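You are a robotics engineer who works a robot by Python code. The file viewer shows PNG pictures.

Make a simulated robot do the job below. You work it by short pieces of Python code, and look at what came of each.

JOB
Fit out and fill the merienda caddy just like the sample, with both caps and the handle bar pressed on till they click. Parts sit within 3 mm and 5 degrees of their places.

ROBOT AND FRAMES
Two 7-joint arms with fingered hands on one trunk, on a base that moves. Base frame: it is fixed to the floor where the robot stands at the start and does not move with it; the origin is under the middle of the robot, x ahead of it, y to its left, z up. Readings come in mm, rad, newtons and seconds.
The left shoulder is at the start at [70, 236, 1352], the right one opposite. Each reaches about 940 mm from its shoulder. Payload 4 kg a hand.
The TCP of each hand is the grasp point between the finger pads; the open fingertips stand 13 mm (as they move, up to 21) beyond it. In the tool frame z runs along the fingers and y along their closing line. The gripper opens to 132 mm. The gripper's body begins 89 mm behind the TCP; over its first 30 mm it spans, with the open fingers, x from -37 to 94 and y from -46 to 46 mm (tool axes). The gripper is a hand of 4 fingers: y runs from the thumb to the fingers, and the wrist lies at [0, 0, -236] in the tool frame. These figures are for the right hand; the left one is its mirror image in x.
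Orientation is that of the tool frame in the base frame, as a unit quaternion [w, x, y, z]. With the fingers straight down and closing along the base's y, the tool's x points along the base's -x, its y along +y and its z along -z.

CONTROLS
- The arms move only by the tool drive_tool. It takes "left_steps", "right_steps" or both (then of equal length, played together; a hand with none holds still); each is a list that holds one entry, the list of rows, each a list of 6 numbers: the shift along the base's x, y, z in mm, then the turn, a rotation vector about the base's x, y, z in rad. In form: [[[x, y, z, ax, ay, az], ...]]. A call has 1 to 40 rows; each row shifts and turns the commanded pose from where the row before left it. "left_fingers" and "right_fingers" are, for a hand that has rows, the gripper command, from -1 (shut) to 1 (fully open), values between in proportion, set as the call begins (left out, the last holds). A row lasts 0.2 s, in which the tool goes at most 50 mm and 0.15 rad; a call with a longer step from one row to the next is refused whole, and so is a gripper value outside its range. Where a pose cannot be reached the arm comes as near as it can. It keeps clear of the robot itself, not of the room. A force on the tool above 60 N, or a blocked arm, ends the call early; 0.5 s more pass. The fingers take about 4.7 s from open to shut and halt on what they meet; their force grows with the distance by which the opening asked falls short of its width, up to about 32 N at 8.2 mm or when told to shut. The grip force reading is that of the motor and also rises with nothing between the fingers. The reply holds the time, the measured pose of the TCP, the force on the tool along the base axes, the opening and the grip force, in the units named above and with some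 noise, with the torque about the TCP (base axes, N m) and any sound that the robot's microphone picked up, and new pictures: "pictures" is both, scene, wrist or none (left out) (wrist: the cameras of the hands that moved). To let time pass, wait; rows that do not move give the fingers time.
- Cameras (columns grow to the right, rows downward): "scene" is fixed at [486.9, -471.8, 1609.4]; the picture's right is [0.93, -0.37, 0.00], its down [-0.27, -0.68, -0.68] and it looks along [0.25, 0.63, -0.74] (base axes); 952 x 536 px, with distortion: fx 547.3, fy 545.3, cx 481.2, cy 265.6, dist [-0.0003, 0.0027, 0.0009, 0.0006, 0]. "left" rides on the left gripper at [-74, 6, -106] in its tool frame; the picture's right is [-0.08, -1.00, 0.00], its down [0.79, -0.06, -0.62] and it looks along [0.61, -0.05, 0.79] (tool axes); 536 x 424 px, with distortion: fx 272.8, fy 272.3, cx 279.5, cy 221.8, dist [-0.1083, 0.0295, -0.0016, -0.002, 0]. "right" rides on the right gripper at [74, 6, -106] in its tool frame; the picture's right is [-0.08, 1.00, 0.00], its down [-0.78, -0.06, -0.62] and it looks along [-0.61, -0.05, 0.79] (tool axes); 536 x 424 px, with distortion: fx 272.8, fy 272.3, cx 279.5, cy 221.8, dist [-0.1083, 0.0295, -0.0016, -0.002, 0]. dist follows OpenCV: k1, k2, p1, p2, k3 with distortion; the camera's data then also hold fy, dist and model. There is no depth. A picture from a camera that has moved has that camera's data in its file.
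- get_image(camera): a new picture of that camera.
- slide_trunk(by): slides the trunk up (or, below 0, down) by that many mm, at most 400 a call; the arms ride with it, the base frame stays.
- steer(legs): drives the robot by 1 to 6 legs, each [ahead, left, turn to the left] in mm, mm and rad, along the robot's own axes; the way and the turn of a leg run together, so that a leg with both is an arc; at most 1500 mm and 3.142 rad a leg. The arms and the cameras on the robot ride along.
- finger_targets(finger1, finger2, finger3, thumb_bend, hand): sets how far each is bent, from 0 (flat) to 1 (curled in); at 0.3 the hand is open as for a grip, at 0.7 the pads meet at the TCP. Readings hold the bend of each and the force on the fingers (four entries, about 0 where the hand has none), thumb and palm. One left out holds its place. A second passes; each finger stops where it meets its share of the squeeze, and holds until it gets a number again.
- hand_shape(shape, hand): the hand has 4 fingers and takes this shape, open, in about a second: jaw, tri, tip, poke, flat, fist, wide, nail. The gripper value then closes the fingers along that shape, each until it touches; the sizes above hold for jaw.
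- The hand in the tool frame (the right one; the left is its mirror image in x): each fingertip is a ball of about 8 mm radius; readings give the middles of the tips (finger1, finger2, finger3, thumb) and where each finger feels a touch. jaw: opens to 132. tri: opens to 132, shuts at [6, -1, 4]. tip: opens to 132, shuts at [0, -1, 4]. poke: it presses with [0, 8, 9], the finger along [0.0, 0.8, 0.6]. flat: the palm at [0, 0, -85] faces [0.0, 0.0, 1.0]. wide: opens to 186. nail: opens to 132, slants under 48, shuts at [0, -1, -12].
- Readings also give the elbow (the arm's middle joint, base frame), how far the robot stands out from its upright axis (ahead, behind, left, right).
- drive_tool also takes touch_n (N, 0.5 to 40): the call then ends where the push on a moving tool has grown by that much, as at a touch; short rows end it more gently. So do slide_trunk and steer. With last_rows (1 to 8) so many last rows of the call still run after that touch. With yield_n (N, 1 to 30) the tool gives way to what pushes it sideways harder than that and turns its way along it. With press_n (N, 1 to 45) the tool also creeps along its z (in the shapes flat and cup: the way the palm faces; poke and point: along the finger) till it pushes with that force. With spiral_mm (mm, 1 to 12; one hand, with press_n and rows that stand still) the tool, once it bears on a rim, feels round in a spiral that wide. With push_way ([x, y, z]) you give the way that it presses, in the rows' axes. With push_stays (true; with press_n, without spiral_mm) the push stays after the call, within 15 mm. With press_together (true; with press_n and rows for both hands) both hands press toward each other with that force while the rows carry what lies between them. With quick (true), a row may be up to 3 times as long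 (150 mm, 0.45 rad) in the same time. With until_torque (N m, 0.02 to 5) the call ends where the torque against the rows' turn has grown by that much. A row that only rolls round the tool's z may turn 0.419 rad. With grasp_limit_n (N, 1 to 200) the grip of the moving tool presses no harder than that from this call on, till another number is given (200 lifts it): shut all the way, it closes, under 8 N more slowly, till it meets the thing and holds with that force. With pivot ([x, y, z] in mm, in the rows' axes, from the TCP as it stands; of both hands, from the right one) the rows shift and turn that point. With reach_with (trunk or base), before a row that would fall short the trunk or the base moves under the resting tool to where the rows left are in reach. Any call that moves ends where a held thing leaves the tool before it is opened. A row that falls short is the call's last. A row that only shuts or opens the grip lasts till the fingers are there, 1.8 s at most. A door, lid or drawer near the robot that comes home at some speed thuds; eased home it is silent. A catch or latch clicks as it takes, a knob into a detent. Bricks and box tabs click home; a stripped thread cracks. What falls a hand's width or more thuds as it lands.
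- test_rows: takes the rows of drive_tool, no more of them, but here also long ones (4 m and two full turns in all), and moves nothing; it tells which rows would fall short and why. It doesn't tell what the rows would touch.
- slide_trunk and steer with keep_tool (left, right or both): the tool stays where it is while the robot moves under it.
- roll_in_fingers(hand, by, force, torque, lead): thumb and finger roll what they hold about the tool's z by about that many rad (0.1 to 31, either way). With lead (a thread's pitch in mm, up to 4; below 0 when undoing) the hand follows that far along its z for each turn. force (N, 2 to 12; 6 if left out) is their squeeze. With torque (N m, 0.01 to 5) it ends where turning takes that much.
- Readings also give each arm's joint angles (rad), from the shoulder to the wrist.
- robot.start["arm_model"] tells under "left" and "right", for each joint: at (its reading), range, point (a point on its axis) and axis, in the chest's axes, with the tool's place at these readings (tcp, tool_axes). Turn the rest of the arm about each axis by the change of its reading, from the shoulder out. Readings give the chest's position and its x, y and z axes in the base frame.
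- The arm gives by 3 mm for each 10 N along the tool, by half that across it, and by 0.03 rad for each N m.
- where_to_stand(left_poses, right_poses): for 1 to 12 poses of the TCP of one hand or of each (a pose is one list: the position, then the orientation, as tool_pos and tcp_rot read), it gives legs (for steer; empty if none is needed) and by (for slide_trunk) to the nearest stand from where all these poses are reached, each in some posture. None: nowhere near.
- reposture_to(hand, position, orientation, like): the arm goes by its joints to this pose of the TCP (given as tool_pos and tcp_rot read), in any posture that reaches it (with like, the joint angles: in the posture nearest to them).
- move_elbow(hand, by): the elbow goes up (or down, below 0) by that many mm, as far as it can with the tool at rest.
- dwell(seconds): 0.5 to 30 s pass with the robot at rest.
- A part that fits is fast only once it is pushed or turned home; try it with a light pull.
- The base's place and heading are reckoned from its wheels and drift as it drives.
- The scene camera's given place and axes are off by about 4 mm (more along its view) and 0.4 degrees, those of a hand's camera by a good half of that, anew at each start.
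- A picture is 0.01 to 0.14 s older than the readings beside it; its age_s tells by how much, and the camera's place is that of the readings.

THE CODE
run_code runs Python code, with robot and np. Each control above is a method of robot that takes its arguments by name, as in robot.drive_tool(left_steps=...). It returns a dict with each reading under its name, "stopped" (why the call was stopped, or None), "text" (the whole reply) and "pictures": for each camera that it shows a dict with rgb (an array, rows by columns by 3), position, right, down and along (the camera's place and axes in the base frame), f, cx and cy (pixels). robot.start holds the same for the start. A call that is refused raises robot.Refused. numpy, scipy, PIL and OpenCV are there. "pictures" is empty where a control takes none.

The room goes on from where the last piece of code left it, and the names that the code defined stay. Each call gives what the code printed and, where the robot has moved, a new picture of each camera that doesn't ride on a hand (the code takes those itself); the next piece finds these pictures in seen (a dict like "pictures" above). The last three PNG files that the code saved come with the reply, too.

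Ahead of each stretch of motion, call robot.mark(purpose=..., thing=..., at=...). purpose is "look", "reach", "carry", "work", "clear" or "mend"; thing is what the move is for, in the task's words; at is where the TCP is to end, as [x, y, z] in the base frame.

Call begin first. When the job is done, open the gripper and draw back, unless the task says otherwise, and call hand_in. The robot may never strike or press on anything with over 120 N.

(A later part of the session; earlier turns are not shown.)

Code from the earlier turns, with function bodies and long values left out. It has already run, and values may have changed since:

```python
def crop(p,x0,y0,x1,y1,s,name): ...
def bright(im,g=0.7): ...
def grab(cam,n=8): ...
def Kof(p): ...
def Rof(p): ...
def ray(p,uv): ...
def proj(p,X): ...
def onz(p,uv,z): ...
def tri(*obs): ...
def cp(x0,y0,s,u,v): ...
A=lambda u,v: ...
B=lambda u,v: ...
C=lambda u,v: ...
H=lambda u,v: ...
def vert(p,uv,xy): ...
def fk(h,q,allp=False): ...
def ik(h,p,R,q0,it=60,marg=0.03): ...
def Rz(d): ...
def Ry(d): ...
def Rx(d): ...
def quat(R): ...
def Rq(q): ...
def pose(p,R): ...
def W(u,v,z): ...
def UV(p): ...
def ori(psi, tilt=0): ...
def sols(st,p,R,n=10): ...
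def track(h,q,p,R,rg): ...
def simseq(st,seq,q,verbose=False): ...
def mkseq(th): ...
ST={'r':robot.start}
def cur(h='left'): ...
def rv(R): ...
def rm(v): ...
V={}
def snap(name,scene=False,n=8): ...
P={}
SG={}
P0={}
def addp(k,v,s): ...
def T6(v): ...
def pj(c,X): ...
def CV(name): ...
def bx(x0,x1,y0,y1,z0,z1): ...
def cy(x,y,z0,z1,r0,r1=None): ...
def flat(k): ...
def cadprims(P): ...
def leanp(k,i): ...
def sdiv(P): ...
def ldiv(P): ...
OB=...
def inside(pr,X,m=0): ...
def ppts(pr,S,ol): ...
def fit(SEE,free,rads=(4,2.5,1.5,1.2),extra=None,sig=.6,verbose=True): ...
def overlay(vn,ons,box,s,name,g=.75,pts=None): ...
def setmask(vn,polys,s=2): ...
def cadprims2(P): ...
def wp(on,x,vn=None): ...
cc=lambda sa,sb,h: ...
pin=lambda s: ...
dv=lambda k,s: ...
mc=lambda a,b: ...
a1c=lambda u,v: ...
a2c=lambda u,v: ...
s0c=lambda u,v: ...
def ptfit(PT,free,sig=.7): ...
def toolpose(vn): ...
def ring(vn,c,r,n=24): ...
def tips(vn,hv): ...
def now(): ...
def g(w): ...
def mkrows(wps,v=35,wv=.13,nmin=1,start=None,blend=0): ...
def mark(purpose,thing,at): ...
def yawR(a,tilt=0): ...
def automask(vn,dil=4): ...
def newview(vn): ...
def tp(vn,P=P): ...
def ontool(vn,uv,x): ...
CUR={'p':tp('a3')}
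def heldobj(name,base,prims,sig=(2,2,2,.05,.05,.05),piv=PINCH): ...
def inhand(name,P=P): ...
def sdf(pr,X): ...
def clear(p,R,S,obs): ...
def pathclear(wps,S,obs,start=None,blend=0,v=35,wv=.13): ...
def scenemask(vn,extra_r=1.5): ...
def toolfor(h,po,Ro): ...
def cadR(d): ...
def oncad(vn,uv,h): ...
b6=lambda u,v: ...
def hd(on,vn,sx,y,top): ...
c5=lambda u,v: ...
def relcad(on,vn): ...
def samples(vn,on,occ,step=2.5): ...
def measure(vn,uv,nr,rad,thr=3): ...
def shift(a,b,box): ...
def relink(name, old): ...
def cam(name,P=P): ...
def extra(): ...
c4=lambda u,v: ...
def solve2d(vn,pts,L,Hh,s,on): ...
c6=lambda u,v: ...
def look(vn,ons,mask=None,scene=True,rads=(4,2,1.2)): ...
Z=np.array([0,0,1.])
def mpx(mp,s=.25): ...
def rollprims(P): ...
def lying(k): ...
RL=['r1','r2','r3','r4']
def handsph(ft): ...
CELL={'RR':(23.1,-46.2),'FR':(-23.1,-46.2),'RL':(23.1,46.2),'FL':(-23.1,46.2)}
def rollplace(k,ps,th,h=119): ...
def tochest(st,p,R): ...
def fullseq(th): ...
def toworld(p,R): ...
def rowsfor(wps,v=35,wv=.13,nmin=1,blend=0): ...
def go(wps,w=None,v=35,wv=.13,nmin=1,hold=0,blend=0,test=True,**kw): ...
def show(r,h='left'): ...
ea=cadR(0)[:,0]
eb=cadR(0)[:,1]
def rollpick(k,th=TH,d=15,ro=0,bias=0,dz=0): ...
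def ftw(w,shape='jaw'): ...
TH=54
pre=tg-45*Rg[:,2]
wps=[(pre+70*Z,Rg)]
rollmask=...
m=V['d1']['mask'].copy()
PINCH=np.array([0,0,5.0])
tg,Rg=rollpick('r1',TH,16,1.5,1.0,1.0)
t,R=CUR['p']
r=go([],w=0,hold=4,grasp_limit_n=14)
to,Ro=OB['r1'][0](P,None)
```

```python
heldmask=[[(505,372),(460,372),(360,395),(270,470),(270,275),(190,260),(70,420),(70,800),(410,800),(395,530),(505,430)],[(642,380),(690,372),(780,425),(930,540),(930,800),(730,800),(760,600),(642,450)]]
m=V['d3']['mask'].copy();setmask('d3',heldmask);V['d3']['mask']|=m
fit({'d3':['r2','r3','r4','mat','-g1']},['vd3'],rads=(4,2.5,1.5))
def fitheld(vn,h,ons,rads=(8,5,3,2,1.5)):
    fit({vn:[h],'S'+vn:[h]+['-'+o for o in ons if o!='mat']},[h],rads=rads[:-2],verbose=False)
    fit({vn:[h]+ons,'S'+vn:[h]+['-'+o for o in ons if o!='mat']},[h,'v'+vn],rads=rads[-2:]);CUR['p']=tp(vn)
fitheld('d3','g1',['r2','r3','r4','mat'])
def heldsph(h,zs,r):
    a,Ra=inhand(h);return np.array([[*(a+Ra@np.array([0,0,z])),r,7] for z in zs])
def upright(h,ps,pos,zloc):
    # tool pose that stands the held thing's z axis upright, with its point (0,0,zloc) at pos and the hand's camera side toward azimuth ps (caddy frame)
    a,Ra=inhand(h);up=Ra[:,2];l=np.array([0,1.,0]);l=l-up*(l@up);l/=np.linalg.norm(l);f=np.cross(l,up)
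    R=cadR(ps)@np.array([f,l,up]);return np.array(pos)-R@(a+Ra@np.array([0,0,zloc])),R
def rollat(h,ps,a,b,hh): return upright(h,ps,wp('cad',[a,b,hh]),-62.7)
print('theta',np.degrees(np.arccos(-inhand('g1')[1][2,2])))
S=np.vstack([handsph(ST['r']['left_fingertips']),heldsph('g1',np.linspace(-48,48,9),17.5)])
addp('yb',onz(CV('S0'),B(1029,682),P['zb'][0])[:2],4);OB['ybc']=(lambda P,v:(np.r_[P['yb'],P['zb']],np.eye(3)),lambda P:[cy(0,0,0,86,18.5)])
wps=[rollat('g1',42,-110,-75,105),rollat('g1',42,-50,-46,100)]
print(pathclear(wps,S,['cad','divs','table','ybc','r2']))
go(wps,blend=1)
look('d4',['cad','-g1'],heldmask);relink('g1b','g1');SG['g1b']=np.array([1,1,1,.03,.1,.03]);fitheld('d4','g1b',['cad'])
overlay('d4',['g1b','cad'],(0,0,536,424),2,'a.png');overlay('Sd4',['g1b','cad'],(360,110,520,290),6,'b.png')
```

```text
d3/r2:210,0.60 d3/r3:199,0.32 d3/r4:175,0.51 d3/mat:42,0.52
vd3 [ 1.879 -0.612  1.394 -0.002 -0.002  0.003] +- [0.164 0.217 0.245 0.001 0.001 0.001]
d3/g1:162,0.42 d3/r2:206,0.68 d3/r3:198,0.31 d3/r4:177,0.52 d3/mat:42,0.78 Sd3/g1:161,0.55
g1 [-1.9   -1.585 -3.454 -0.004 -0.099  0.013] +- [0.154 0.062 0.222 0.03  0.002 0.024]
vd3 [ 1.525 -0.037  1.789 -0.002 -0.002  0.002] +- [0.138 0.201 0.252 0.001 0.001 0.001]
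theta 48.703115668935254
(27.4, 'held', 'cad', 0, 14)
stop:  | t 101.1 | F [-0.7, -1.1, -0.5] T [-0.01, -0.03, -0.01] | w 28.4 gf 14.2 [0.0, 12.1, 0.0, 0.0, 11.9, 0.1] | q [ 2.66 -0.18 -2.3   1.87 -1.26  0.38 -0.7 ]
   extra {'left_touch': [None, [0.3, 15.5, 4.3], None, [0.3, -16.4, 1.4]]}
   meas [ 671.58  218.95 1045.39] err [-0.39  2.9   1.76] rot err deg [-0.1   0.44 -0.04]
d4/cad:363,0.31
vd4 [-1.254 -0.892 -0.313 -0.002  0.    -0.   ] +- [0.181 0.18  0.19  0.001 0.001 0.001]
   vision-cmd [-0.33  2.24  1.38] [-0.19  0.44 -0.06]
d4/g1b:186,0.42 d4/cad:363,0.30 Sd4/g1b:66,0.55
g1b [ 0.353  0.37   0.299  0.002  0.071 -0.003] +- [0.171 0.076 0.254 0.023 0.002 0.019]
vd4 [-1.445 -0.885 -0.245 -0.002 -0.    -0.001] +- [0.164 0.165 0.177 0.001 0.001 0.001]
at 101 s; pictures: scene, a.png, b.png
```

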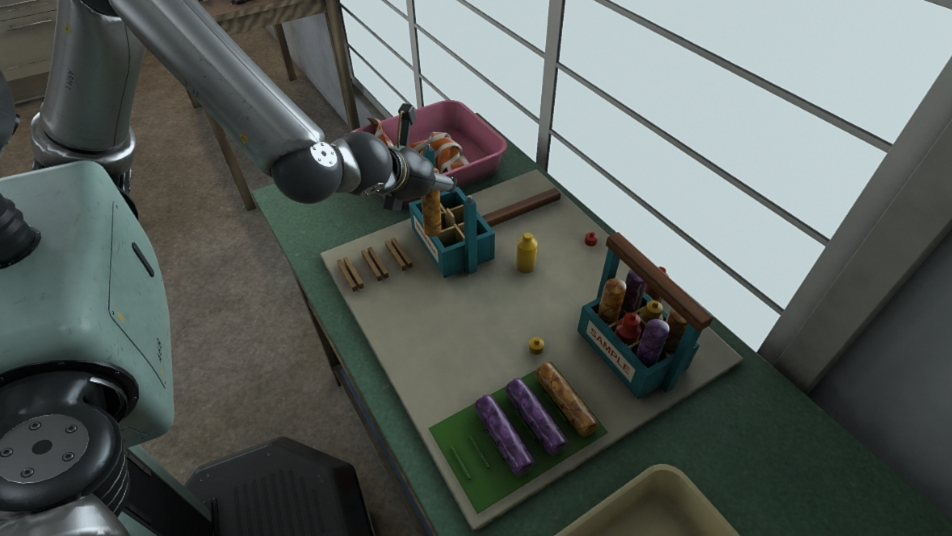

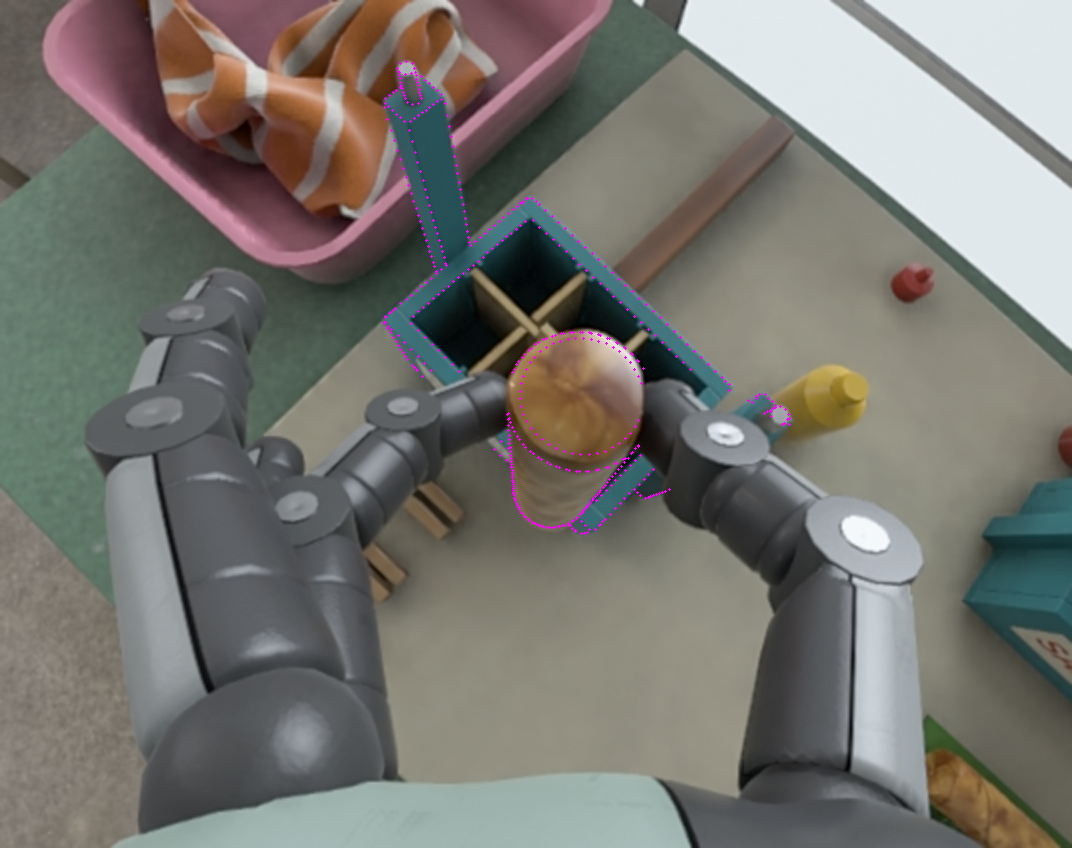

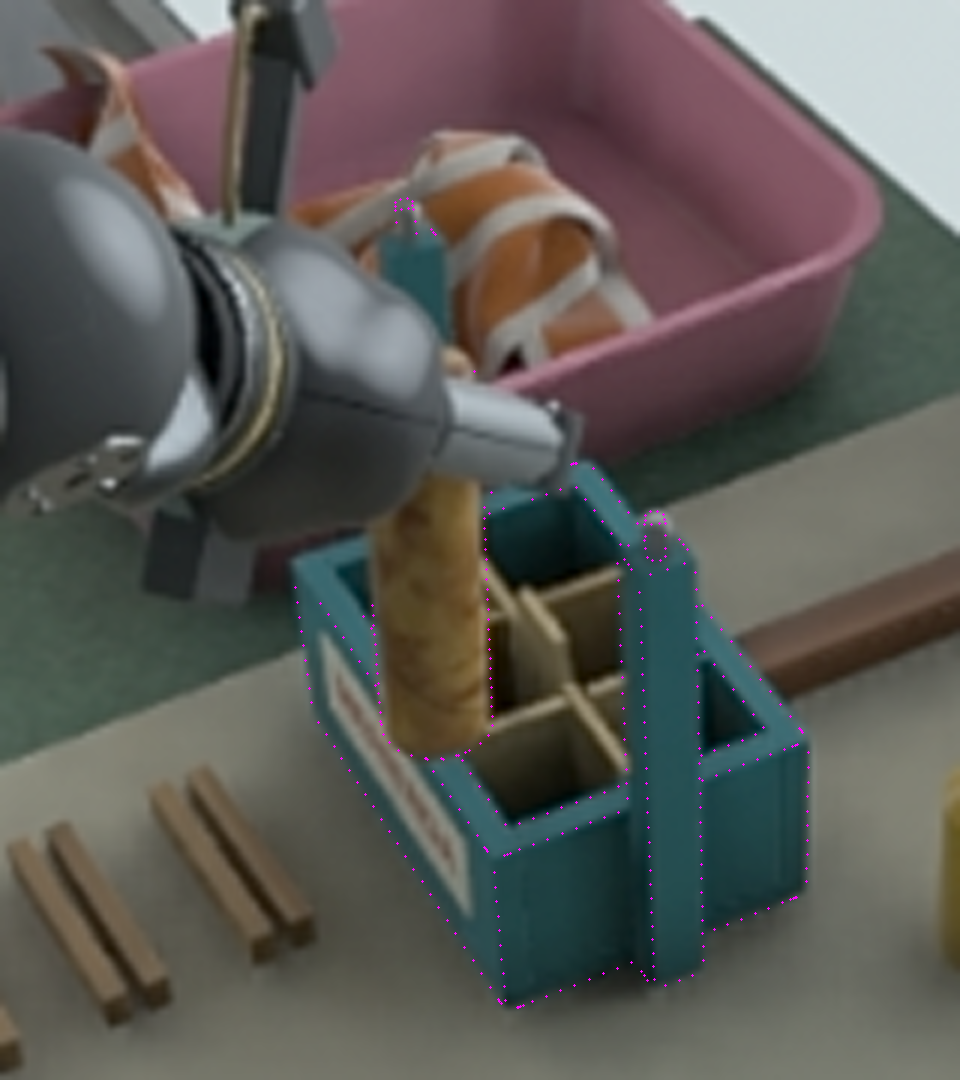

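```python
def rollrel(h,vn):
    tc,Rc=OB['cad'][0](P,None);b=Rc.T@(wp(h,[0,0,-62.7],vn)-tc);t=Rc.T@(wp(h,[0,0,62.7],vn)-tc);return 'bottom',b,'top',t
print('theta',np.degrees(np.arccos(-inhand('g1b')[1][2,2])),rollrel('g1b','d4'))
Sh=handsph(ST['r']['left_fingertips']);a,b=CELL['RR']
for ps in (42,46,50):
    wps=[rollat('g1b',ps,a,b,100),rollat('g1b',ps,a,b,80),rollat('g1b',ps,a,b,10)]
    print(ps,pathclear(wps,Sh,['cad','divs']),pathclear([wps[0]],handsph(ftw(42,'tip')),['cad'],start=wps[2]),robot.test_rows(left_steps=[rowsfor(wps)])['text'][:150])
wps=[rollat('g1b',45,a,b,100),rollat('g1b',45,a,b,78)]
go(wps,v=20)
look('d5',['cad','-g1b'],heldmask);fitheld('d5','g1b',['cad'],rads=(2,2,1.5));print(rollrel('g1b','d5'))
overlay('d5',['g1b','cad'],(0,0,536,424),2,'a.png');overlay('Sd5',['g1b','cad'],(380,110,540,290),6,'b.png')
```

```text
theta 52.77184313315611 ('bottom', array([-56.83, -49.21, 101.38]), 'top', array([-49.59, -42.58, 226.39]))
42 (6.2, 'thumb', 'cad', 5, 4) (6.9, 'thumb', 'cad', 5, 0) every row is in reach
left fingertips at the last pose, as now bent (base frame): [[696.0, 287.0, 968.0], [731.0, 239.0, 949.0], [677.0, 266.0, 932.0]
46 (7.7, 'thumb', 'cad', 5, 4) (8.4, 'thumb', 'cad', 5, 0) every row is in reach
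left fingertips at the last pose, as now bent (base frame): [[692.0, 283.0, 968.0], [730.0, 238.0, 949.0], [675.0, 261.0, 932.0]
50 (9.7, 'thumb', 'cad', 5, 4) (10.2, 'thumb', 'cad', 5, 0) left hand would fall short: row 3 (row 3: the arm would meet the robot's body; short by 27.0 mm and 0.017 rad; the last pose is in reach with the trun
stop:  | t 102.6 | F [1.0, 0.1, -0.6] T [0.03, 0.04, 0.0] | w 28.4 gf 14.2 [0.1, 12.1, 0.1, 0.2, 11.8, 0.0] | q [ 2.42 -0.26 -2.38  1.56 -1.39  0.26 -0.83]
   extra {'left_touch': [None, [0.4, 15.4, 4.8], None, [0.6, -15.8, 1.9]]}
   meas [ 745.05  222.81 1022.19] err [ 0.17 -0.36  0.38] rot err deg [ 0.42 -0.14  0.13]
d5/cad:378,0.29
vd5 [-0.041 -0.863  0.018 -0.003 -0.    -0.   ] +- [0.071 0.078 0.204 0.001 0.001 0.001]
   vision-cmd [ 0.62 -1.32  0.21] [ 0.23 -0.16  0.13]
d5/g1b:185,0.44 d5/cad:382,0.29 Sd5/g1b:34,0.37
g1b [ 0.113  0.33  -0.203  0.002  0.077 -0.002] +- [0.197 0.081 0.317 0.023 0.002 0.019]
vd5 [-0.034 -0.858  0.021 -0.003  0.    -0.   ] +- [0.069 0.077 0.2   0.001 0.001 0.001]
('bottom', array([ 23.22, -47.72,  78.73]), 'top', array([ 23.46, -47.77, 204.13]))
at 103 s; pictures: scene, a.png, b.png
```

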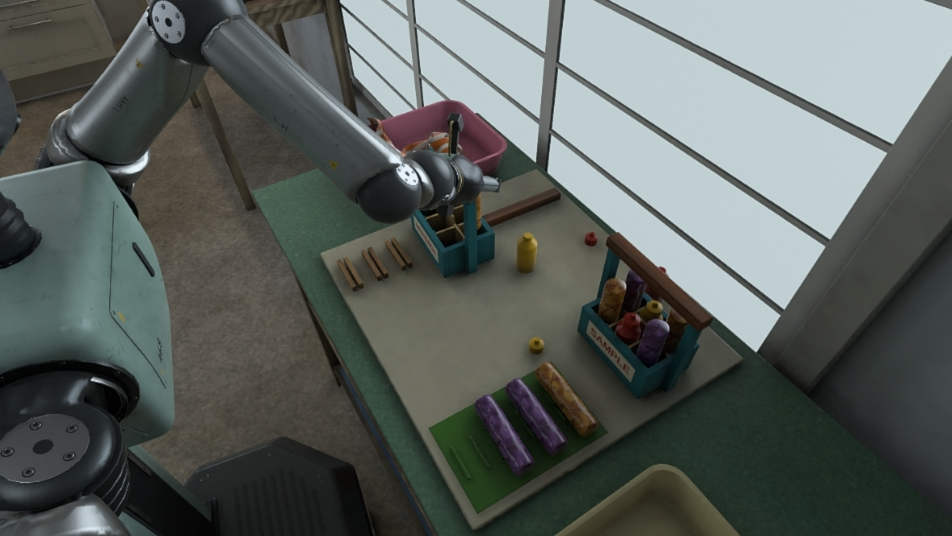

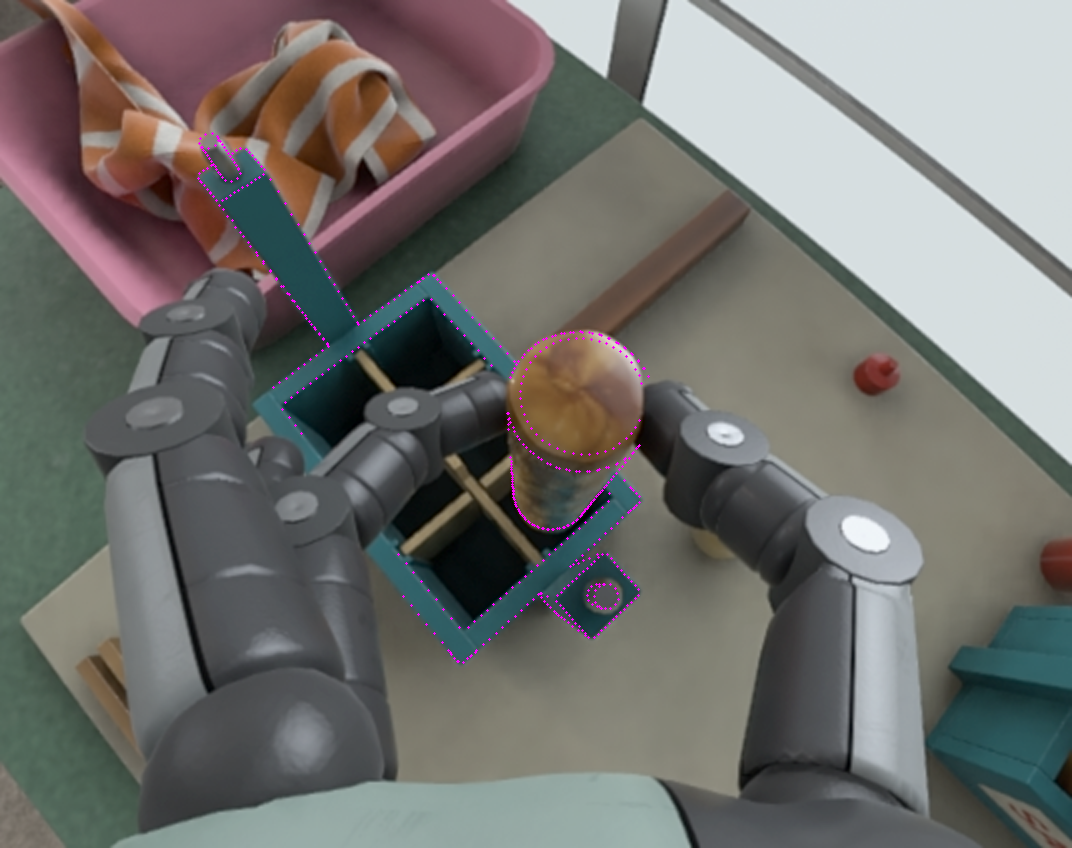

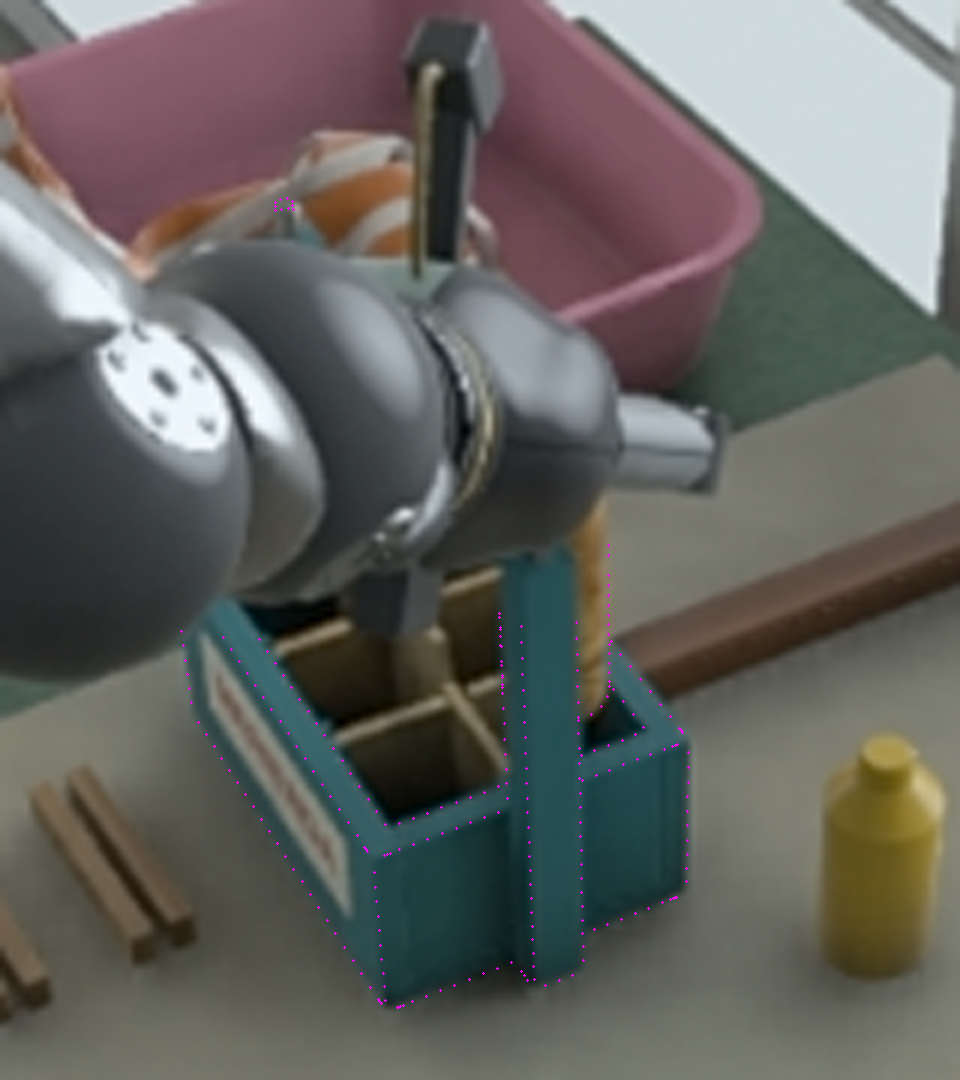

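```python
r=go([rollat('g1b',44,a,b,68),rollat('g1b',44,a,b,16)],v=5,touch_n=4)
if not r['stopped']: r=go([rollat('g1b',44,a,b,6)],v=1.6,touch_n=2)
look('d6',['cad','-g1b'],heldmask);fit({'d6':['cad','g1b']},['vd6','g1b'],rads=(2,1.5));CUR['p']=tp('d6');print(rollrel('g1b','d6'))
overlay('d6',['g1b','cad'],(0,0,536,424),2,'a.png')
```

```text
stop:  | t 105.6 | F [0.0, -0.1, -0.3] T [-0.02, -0.03, 0.01] | w 28.4 gf 13.7 [0.0, 12.1, 0.0, 0.1, 11.8, 0.1] | q [ 2.3  -0.27 -2.4   1.61 -1.35  0.16 -0.71]
   extra {'left_touch': [None, [-0.5, 16.2, 4.5], None, [-0.1, -15.9, 1.6]]}
   meas [743.42 223.38 956.69] err [-1.55 -0.03 -2.6 ] rot err deg [-0.07  0.05 -0.1 ]
stop: stopped in row 5 (left hand): the force on the tool changed by as much as was asked; the commanded pose now lies on the row's line, as far along as the tool got | t 107.1 | F [-0.7, 0.3, 0.7] T [0.01, 0.0, -0.02] | w 28.4 gf 14.1 [0.0, 12.3, 0.0, 0.0, 12.1, 0.1] | q [ 2.29 -0.27 -2.4   1.6  -1.35  0.15 -0.71]
   extra {'left_touch': [None, [-0.3, 16.2, 4.1], None, [-0.1, -15.9, 1.9]]}
   meas [744.08 223.41 953.98] err [-0.89 -0.01  4.68] rot err deg [-0.13  0.05 -0.14]
d6/cad:335,0.37
vd6 [-0.175 -1.718 -0.648 -0.001  0.001  0.002] +- [0.043 0.048 0.202 0.001 0.001 0.001]
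   vision-cmd [ 0.73 -1.52 -1.05] [-0.09  0.08  0.11]
d6/cad:327,0.32 d6/g1b:180,0.37
vd6 [-0.224 -1.963 -0.745  0.001 -0.     0.001] +- [0.039 0.035 0.178 0.001 0.001 0.   ]
g1b [ 0.269  0.49   0.165  0.003  0.069 -0.004] +- [0.198 0.076 0.295 0.023 0.002 0.019]
('bottom', array([ 23.47, -47.46,   9.18]), 'top', array([ 22.63, -47.74, 134.58]))
at 107 s; pictures: scene, a.png
```

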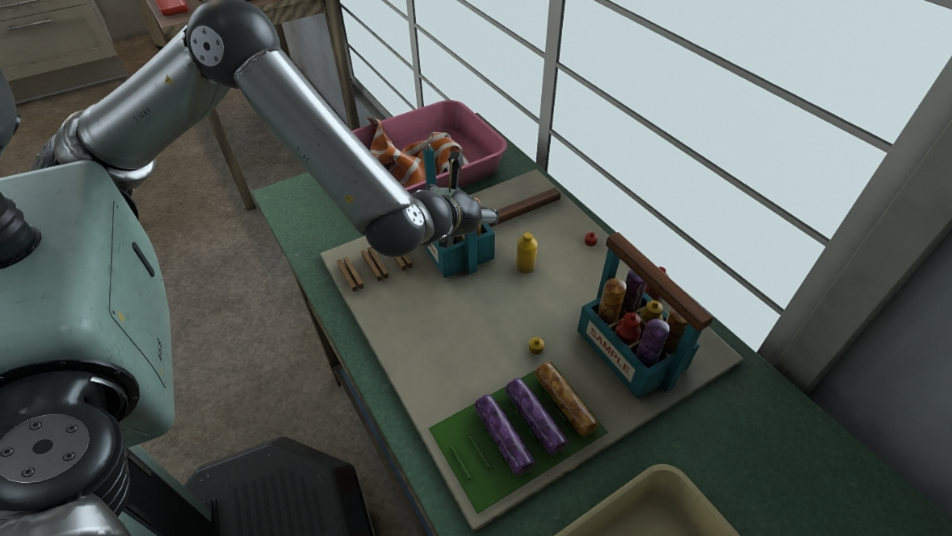

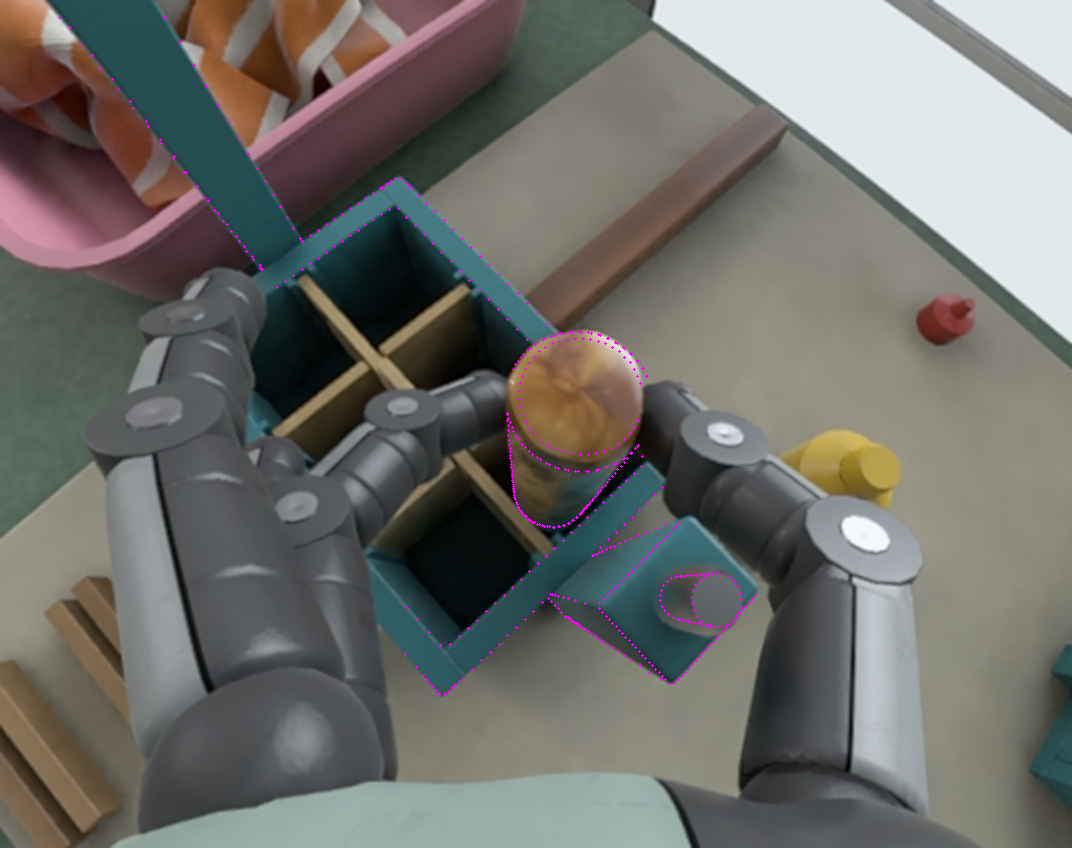

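```python
p,R=CUR['p'];mark('clear','first golden roll',p+90*Z)
go([],w=42,hold=2);print(ST['r']['left_fingertips'])
TH=58
tg,Rg=rollpick('r2',TH,17,0.5,1.6,2.);pre=tg-40*Rg[:,2]
wps=[(p+90*Z,R),(p+95*Z-70*ea-25*eb,R),(pre-45*Rg[:,2],Rg),(pre,Rg)]
print(pathclear(wps,handsph(ST['r']['left_fingertips']),['cad','ybc','table','r2','r3']),pathclear(wps,handsph(ST['r']['left_fingertips']),['sRR']))
mark('reach','first purple roll',tg)
go(wps,blend=1)
look('e1',['r2','r3','r4','mat'],rollmask,rads=(5,3,2))
addp('qRR',[23.1,-46.2,0,0],[3,3,.05,.05])
def standing(k): return lambda P,v:(wp('cad',[P[k][0],P[k][1],10])+rm([P[k][2],P[k][3],0])@[0,0,62.7],rm([P[k][2],P[k][3],0]))
OB['qRR']=(standing('qRR'),rollprims)
overlay('e1',['r2','r3','r4','mat'],(0,0,536,424),2,'a.png');overlay('Se1',['qRR','cad'],(400,130,520,290),7,'b.png')
```

```text
stop:  | t 108.8 | F [-0.9, 0.3, -0.9] T [-0.02, 0.0, 0.02] | w 43.5 gf 0.0 [0.0, 0.0, 0.0, 0.0, 0.0, 0.0] | q [ 2.29 -0.27 -2.4   1.6  -1.35  0.15 -0.71]
   extra {'left_mean force': [-0.15, 0.04, 0.34]}
   meas [744.18 223.46 953.98] err [-0.58  1.82  1.14] rot err deg [-0.04  0.01 -0.08]
[[-22.4, 101.9, -10.5], [-0.4, 29.0, 5.1], [22.8, 101.7, -12.2], [0.2, -30.9, 3.9]]
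(9.3, 'thumb', 'cad', 5, 0) (4.2, 'f2', 'sRR', 0, 0)
19 left hand would fall short: row 5 (row 5: the arm would meet the robot's body; short by 11.0 mm and 0.017 rad; another posture of the arm reaches the last pose; with reach_with the robot looks for a place from which the rows are in reach)
left fingertips at the last pose, as now bent (base frame): [[532.0, -68.0, 887.0], [608.0, -84.0, 886.0], [538.0, -106.0, 912.0], [667.0, -74.0, 888.0]]
Traceback (most recent call last):
  File "code67", line 9, in <module>
    go(wps,blend=1)
    ~~^^^^^^^^^^^^^
  File "code57", line 12, in go
    if not tx.startswith('every row'): print(len(rows),tx); raise RuntimeError('out of reach')
                                                            ^^^^^^^^^^^^^^^^^^^^^^^^^^^^^^^^^^
RuntimeError: out of reach
at 109 s; pictures: scene
```

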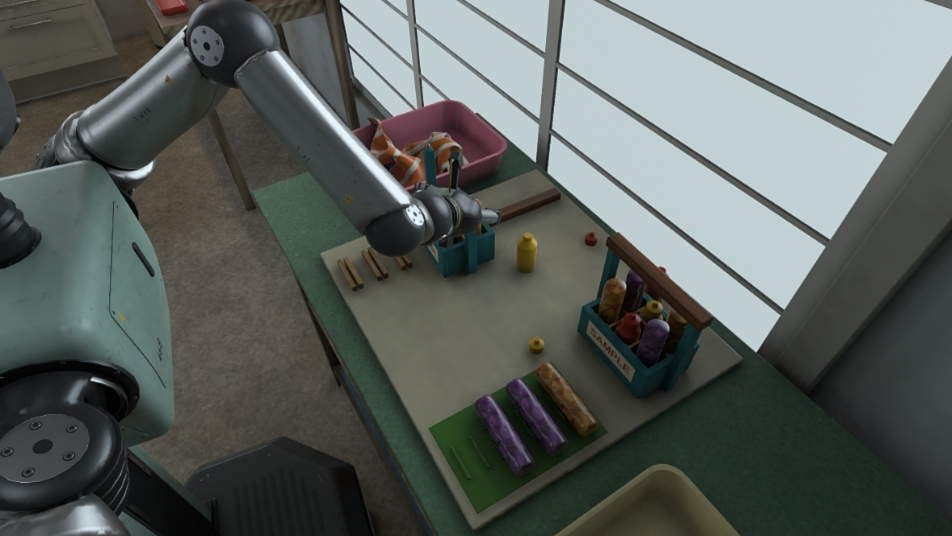

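```python
def part(R,R2,f): return rm(f*rv(R2@R.T))@R
wps=[(p+90*Z,R),(p+95*Z-60*ea-20*eb,part(R,Rg,.2)),(pre-45*Rg[:,2],Rg),(pre,Rg)]
print(pathclear(wps,handsph(ST['r']['left_fingertips']),['cad','ybc','table','r2','r3'],blend=1),pathclear(wps,handsph(ST['r']['left_fingertips']),['sRR'],blend=1))
go(wps,blend=1)
look('e1',['r2','r3','r4','mat'],rollmask,rads=(5,3,2))
addp('qRR',[23.1,-46.2,0,0],[3,3,.05,.05])
def standing(k): return lambda P,v:(wp('cad',[P[k][0],P[k][1],10])+rm([P[k][2],P[k][3],0])@[0,0,62.7],rm([P[k][2],P[k][3],0]))
OB['qRR']=(standing('qRR'),rollprims)
overlay('e1',['r2','r3','r4','mat'],(0,0,536,424),2,'a.png');overlay('Se1',['qRR','cad'],(400,130,520,290),7,'b.png')
```

```text
(9.3, 'thumb', 'cad', 5, 0) (4.2, 'f2', 'sRR', 0, 0)
stop:  | t 112.7 | F [0.0, -0.3, 0.9] T [0.02, 0.0, 0.01] | w 43.5 gf 0.1 [0.1, 0.0, 0.0, 0.0, 0.1, 0.0] | q [ 1.86  0.15 -1.81  1.66 -0.78  0.18  0.2 ]
   meas [636.11 -76.06 889.07] err [-2.38  3.1  -0.4 ] rot err deg [0.07 0.04 0.08]
e1/r2:245,0.71 e1/r3:181,0.57 e1/r4:153,0.59 e1/mat:32,1.84
ve1 [ 0.005 -1.277  0.321 -0.001 -0.002  0.009] +- [0.096 0.137 0.138 0.001 0.001 0.001]
   vision-cmd [-1.64  1.   -0.47] [-0.01 -0.1   0.59]
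at 113 s; pictures: scene, a.png, b.png
```

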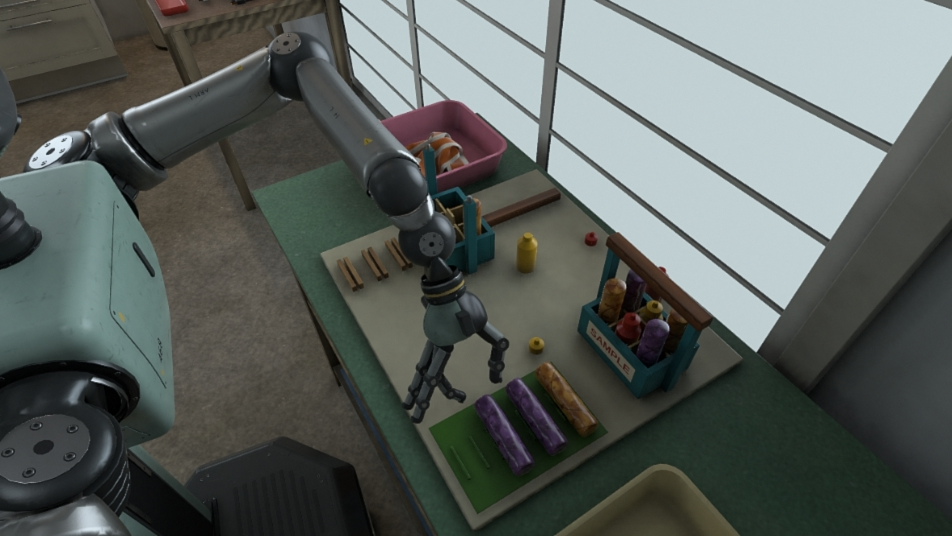

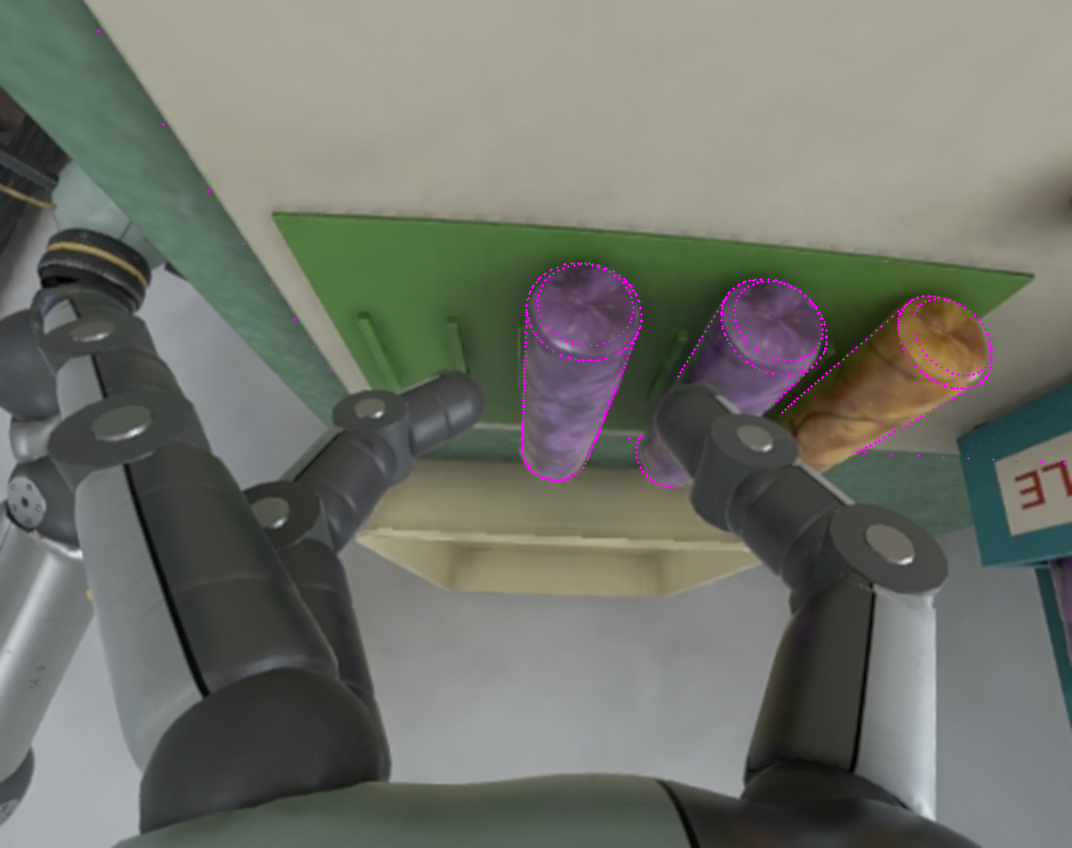

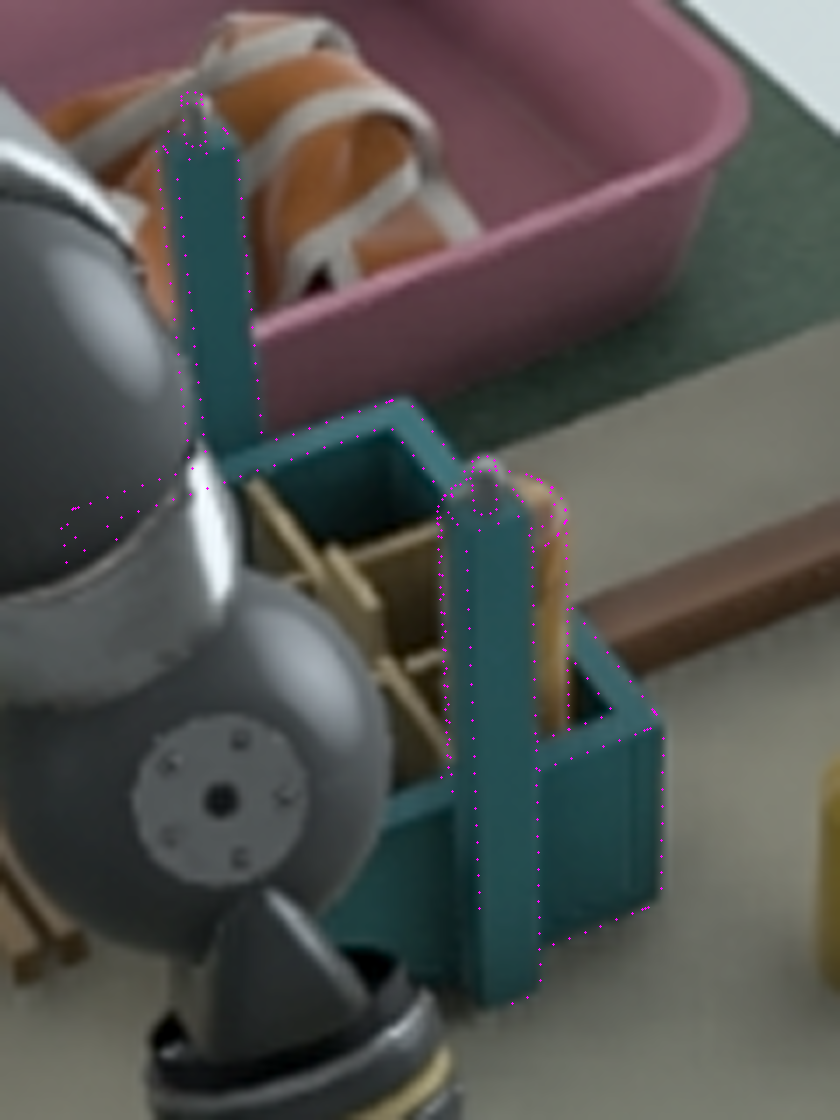

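```python
def refitrolls(vn,ks):
    for k in ks:P0[k]=P[k].copy();SG[k]=np.array([1,.5,.015])
    P['v'+vn][3:]=0
    fit({vn:ks,'S'+vn:ks},ks+['v'+vn],rads=(3,2,1.5));CUR['p']=tp(vn)
def pickroll(k,h,th,ro=.5):
    tg,Rg=rollpick(k,th,17,ro,1.8,2.)
    r=go([(tg-25*Rg[:,2],Rg),(tg,Rg)],w=37,v=10)
    assert max(r['left_finger forces'])<3
    r=go([],w=22,hold=3,grasp_limit_n=14);print(r['left_fingertips'])
    assert r['left_finger forces'][4]>5 and r['left_gripper_width']>24
    to,Ro=OB[k][0](P,None);a0=Rg.T@(to-tg);a0[1]=0
    heldobj(h,(a0,Rg.T@Ro),rollprims,sig=(1.5,1.,1.5,.04,.08,.04),piv=PINCH);return tg,Rg
refitrolls('e1',['r2','r3','r4'])
tg,Rg=pickroll('r2','g2',58)
a,b=CELL['FR']
mark('carry','first purple roll',rollat('g2',-20,a,b,10)[0])
wps=[(tg+25*Z,Rg),(tg+80*Z+W(0,30,0),Rg),rollat('g2',-20,-85,-55,92),rollat('g2',-20,a-18,b,85)]
S=np.vstack([handsph(ST['r']['left_fingertips']),heldsph('g2',np.linspace(-48,48,9),17.5)])
c=pathclear(wps[1:],S,['cad','divs','table','ybc','r3','sRR'],start=wps[0]);print(c);assert c[0]>6
go(wps,v=30)
look('e2',['cad','-g2','-qRR'],heldmask);fitheld('e2','g2',['cad','qRR']);print(rollrel('g2','e2'))
overlay('e2',['g2','cad','qRR'],(0,0,536,424),2,'a.png');overlay('Se2',['g2','cad','qRR'],(360,110,520,290),6,'b.png')
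```

```text
e1/r2:232,0.38 e1/r3:163,0.38 e1/r4:135,0.48 Se1/r2:170,0.33 Se1/r3:160,0.32 Se1/r4:160,0.51
r2 [ 650.002 -147.626    0.13 ] +- [0.12  0.165 0.002]
r3 [ 706.472 -138.259    0.152] +- [0.115 0.159 0.002]
r4 [ 761.798 -129.247    0.138] +- [0.153 0.207 0.003]
ve1 [-0.711 -0.152  0.908  0.    -0.001  0.002] +- [0.199 0.241 0.206 0.001 0.001 0.002]
stop:  | t 114.2 | F [0.2, 0.0, -0.5] T [-0.02, -0.01, -0.03] | w 35.9 gf 0.0 [0.1, 0.0, 0.0, 0.1, 0.3, 0.0] | q [ 1.81  0.06 -1.86  1.55 -0.73  0.18  0.15]
   meas [ 644.36 -100.46  855.63] err [ 2.4  -0.35  0.08] rot err deg [ 0.08 -0.09  0.12]
stop:  | t 115.9 | F [0.3, 0.3, -0.2] T [-0.03, 0.04, -0.03] | w 28.3 gf 13.8 [0.0, 11.6, 0.0, 0.0, 11.8, 0.0] | q [ 1.81  0.06 -1.86  1.55 -0.73  0.18  0.15]
   extra {'left_mean force': [-0.25, 0.03, 0.05], 'left_touch': [None, [0.2, 15.2, 4.6], None, [-0.5, -16.6, 3.4]]}
   meas [ 644.49 -100.26  855.26] err [ 2.53 -0.14 -0.29] rot err deg [ 0.09 -0.05  0.11]
[[-22.4, 84.0, 0.7], [-0.3, 19.6, 5.1], [23.5, 87.6, -0.9], [0.1, -23.1, 3.1]]
(12.5, 'held', 'cad', 0, 20)
stop:  | t 121.0 | F [0.1, -0.2, -1.2] T [-0.01, 0.02, 0.0] | w 28.2 gf 14.1 [0.0, 11.8, 0.0, 0.0, 11.9, 0.1] | q [ 2.48  0.68 -2.17  2.42 -0.9  -0.52 -1.77]
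   extra {'left_touch': [None, [0.2, 15.5, 4.6], None, [0.2, -15.7, 3.6]]}
   meas [ 677.11  218.52 1028.8 ] err [-0.2  -0.97  1.52] rot err deg [0.38 0.15 0.13]
e2/cad:220,0.46
ve2 [-0.455  0.919 -0.14   0.     0.003  0.001] +- [0.175 0.172 0.176 0.001 0.001 0.001]
   vision-cmd [-0.   -0.86  1.62] [0.38 0.32 0.19]
e2/g2:207,0.49 e2/cad:218,0.54 e2/qRR:76,0.83 Se2/g2:112,0.33
g2 [-1.026 -1.367  1.058 -0.099  0.014 -0.045] +- [0.194 0.058 0.292 0.014 0.002 0.009]
ve2 [-0.522  1.015 -0.078 -0.     0.002  0.001] +- [0.155 0.163 0.17  0.001 0.001 0.001]
('bottom', array([-41.7 , -45.83,  86.96]), 'top', array([-40.07, -48.9 , 212.31]))
at 121 s; pictures: scene, a.png, b.png
```

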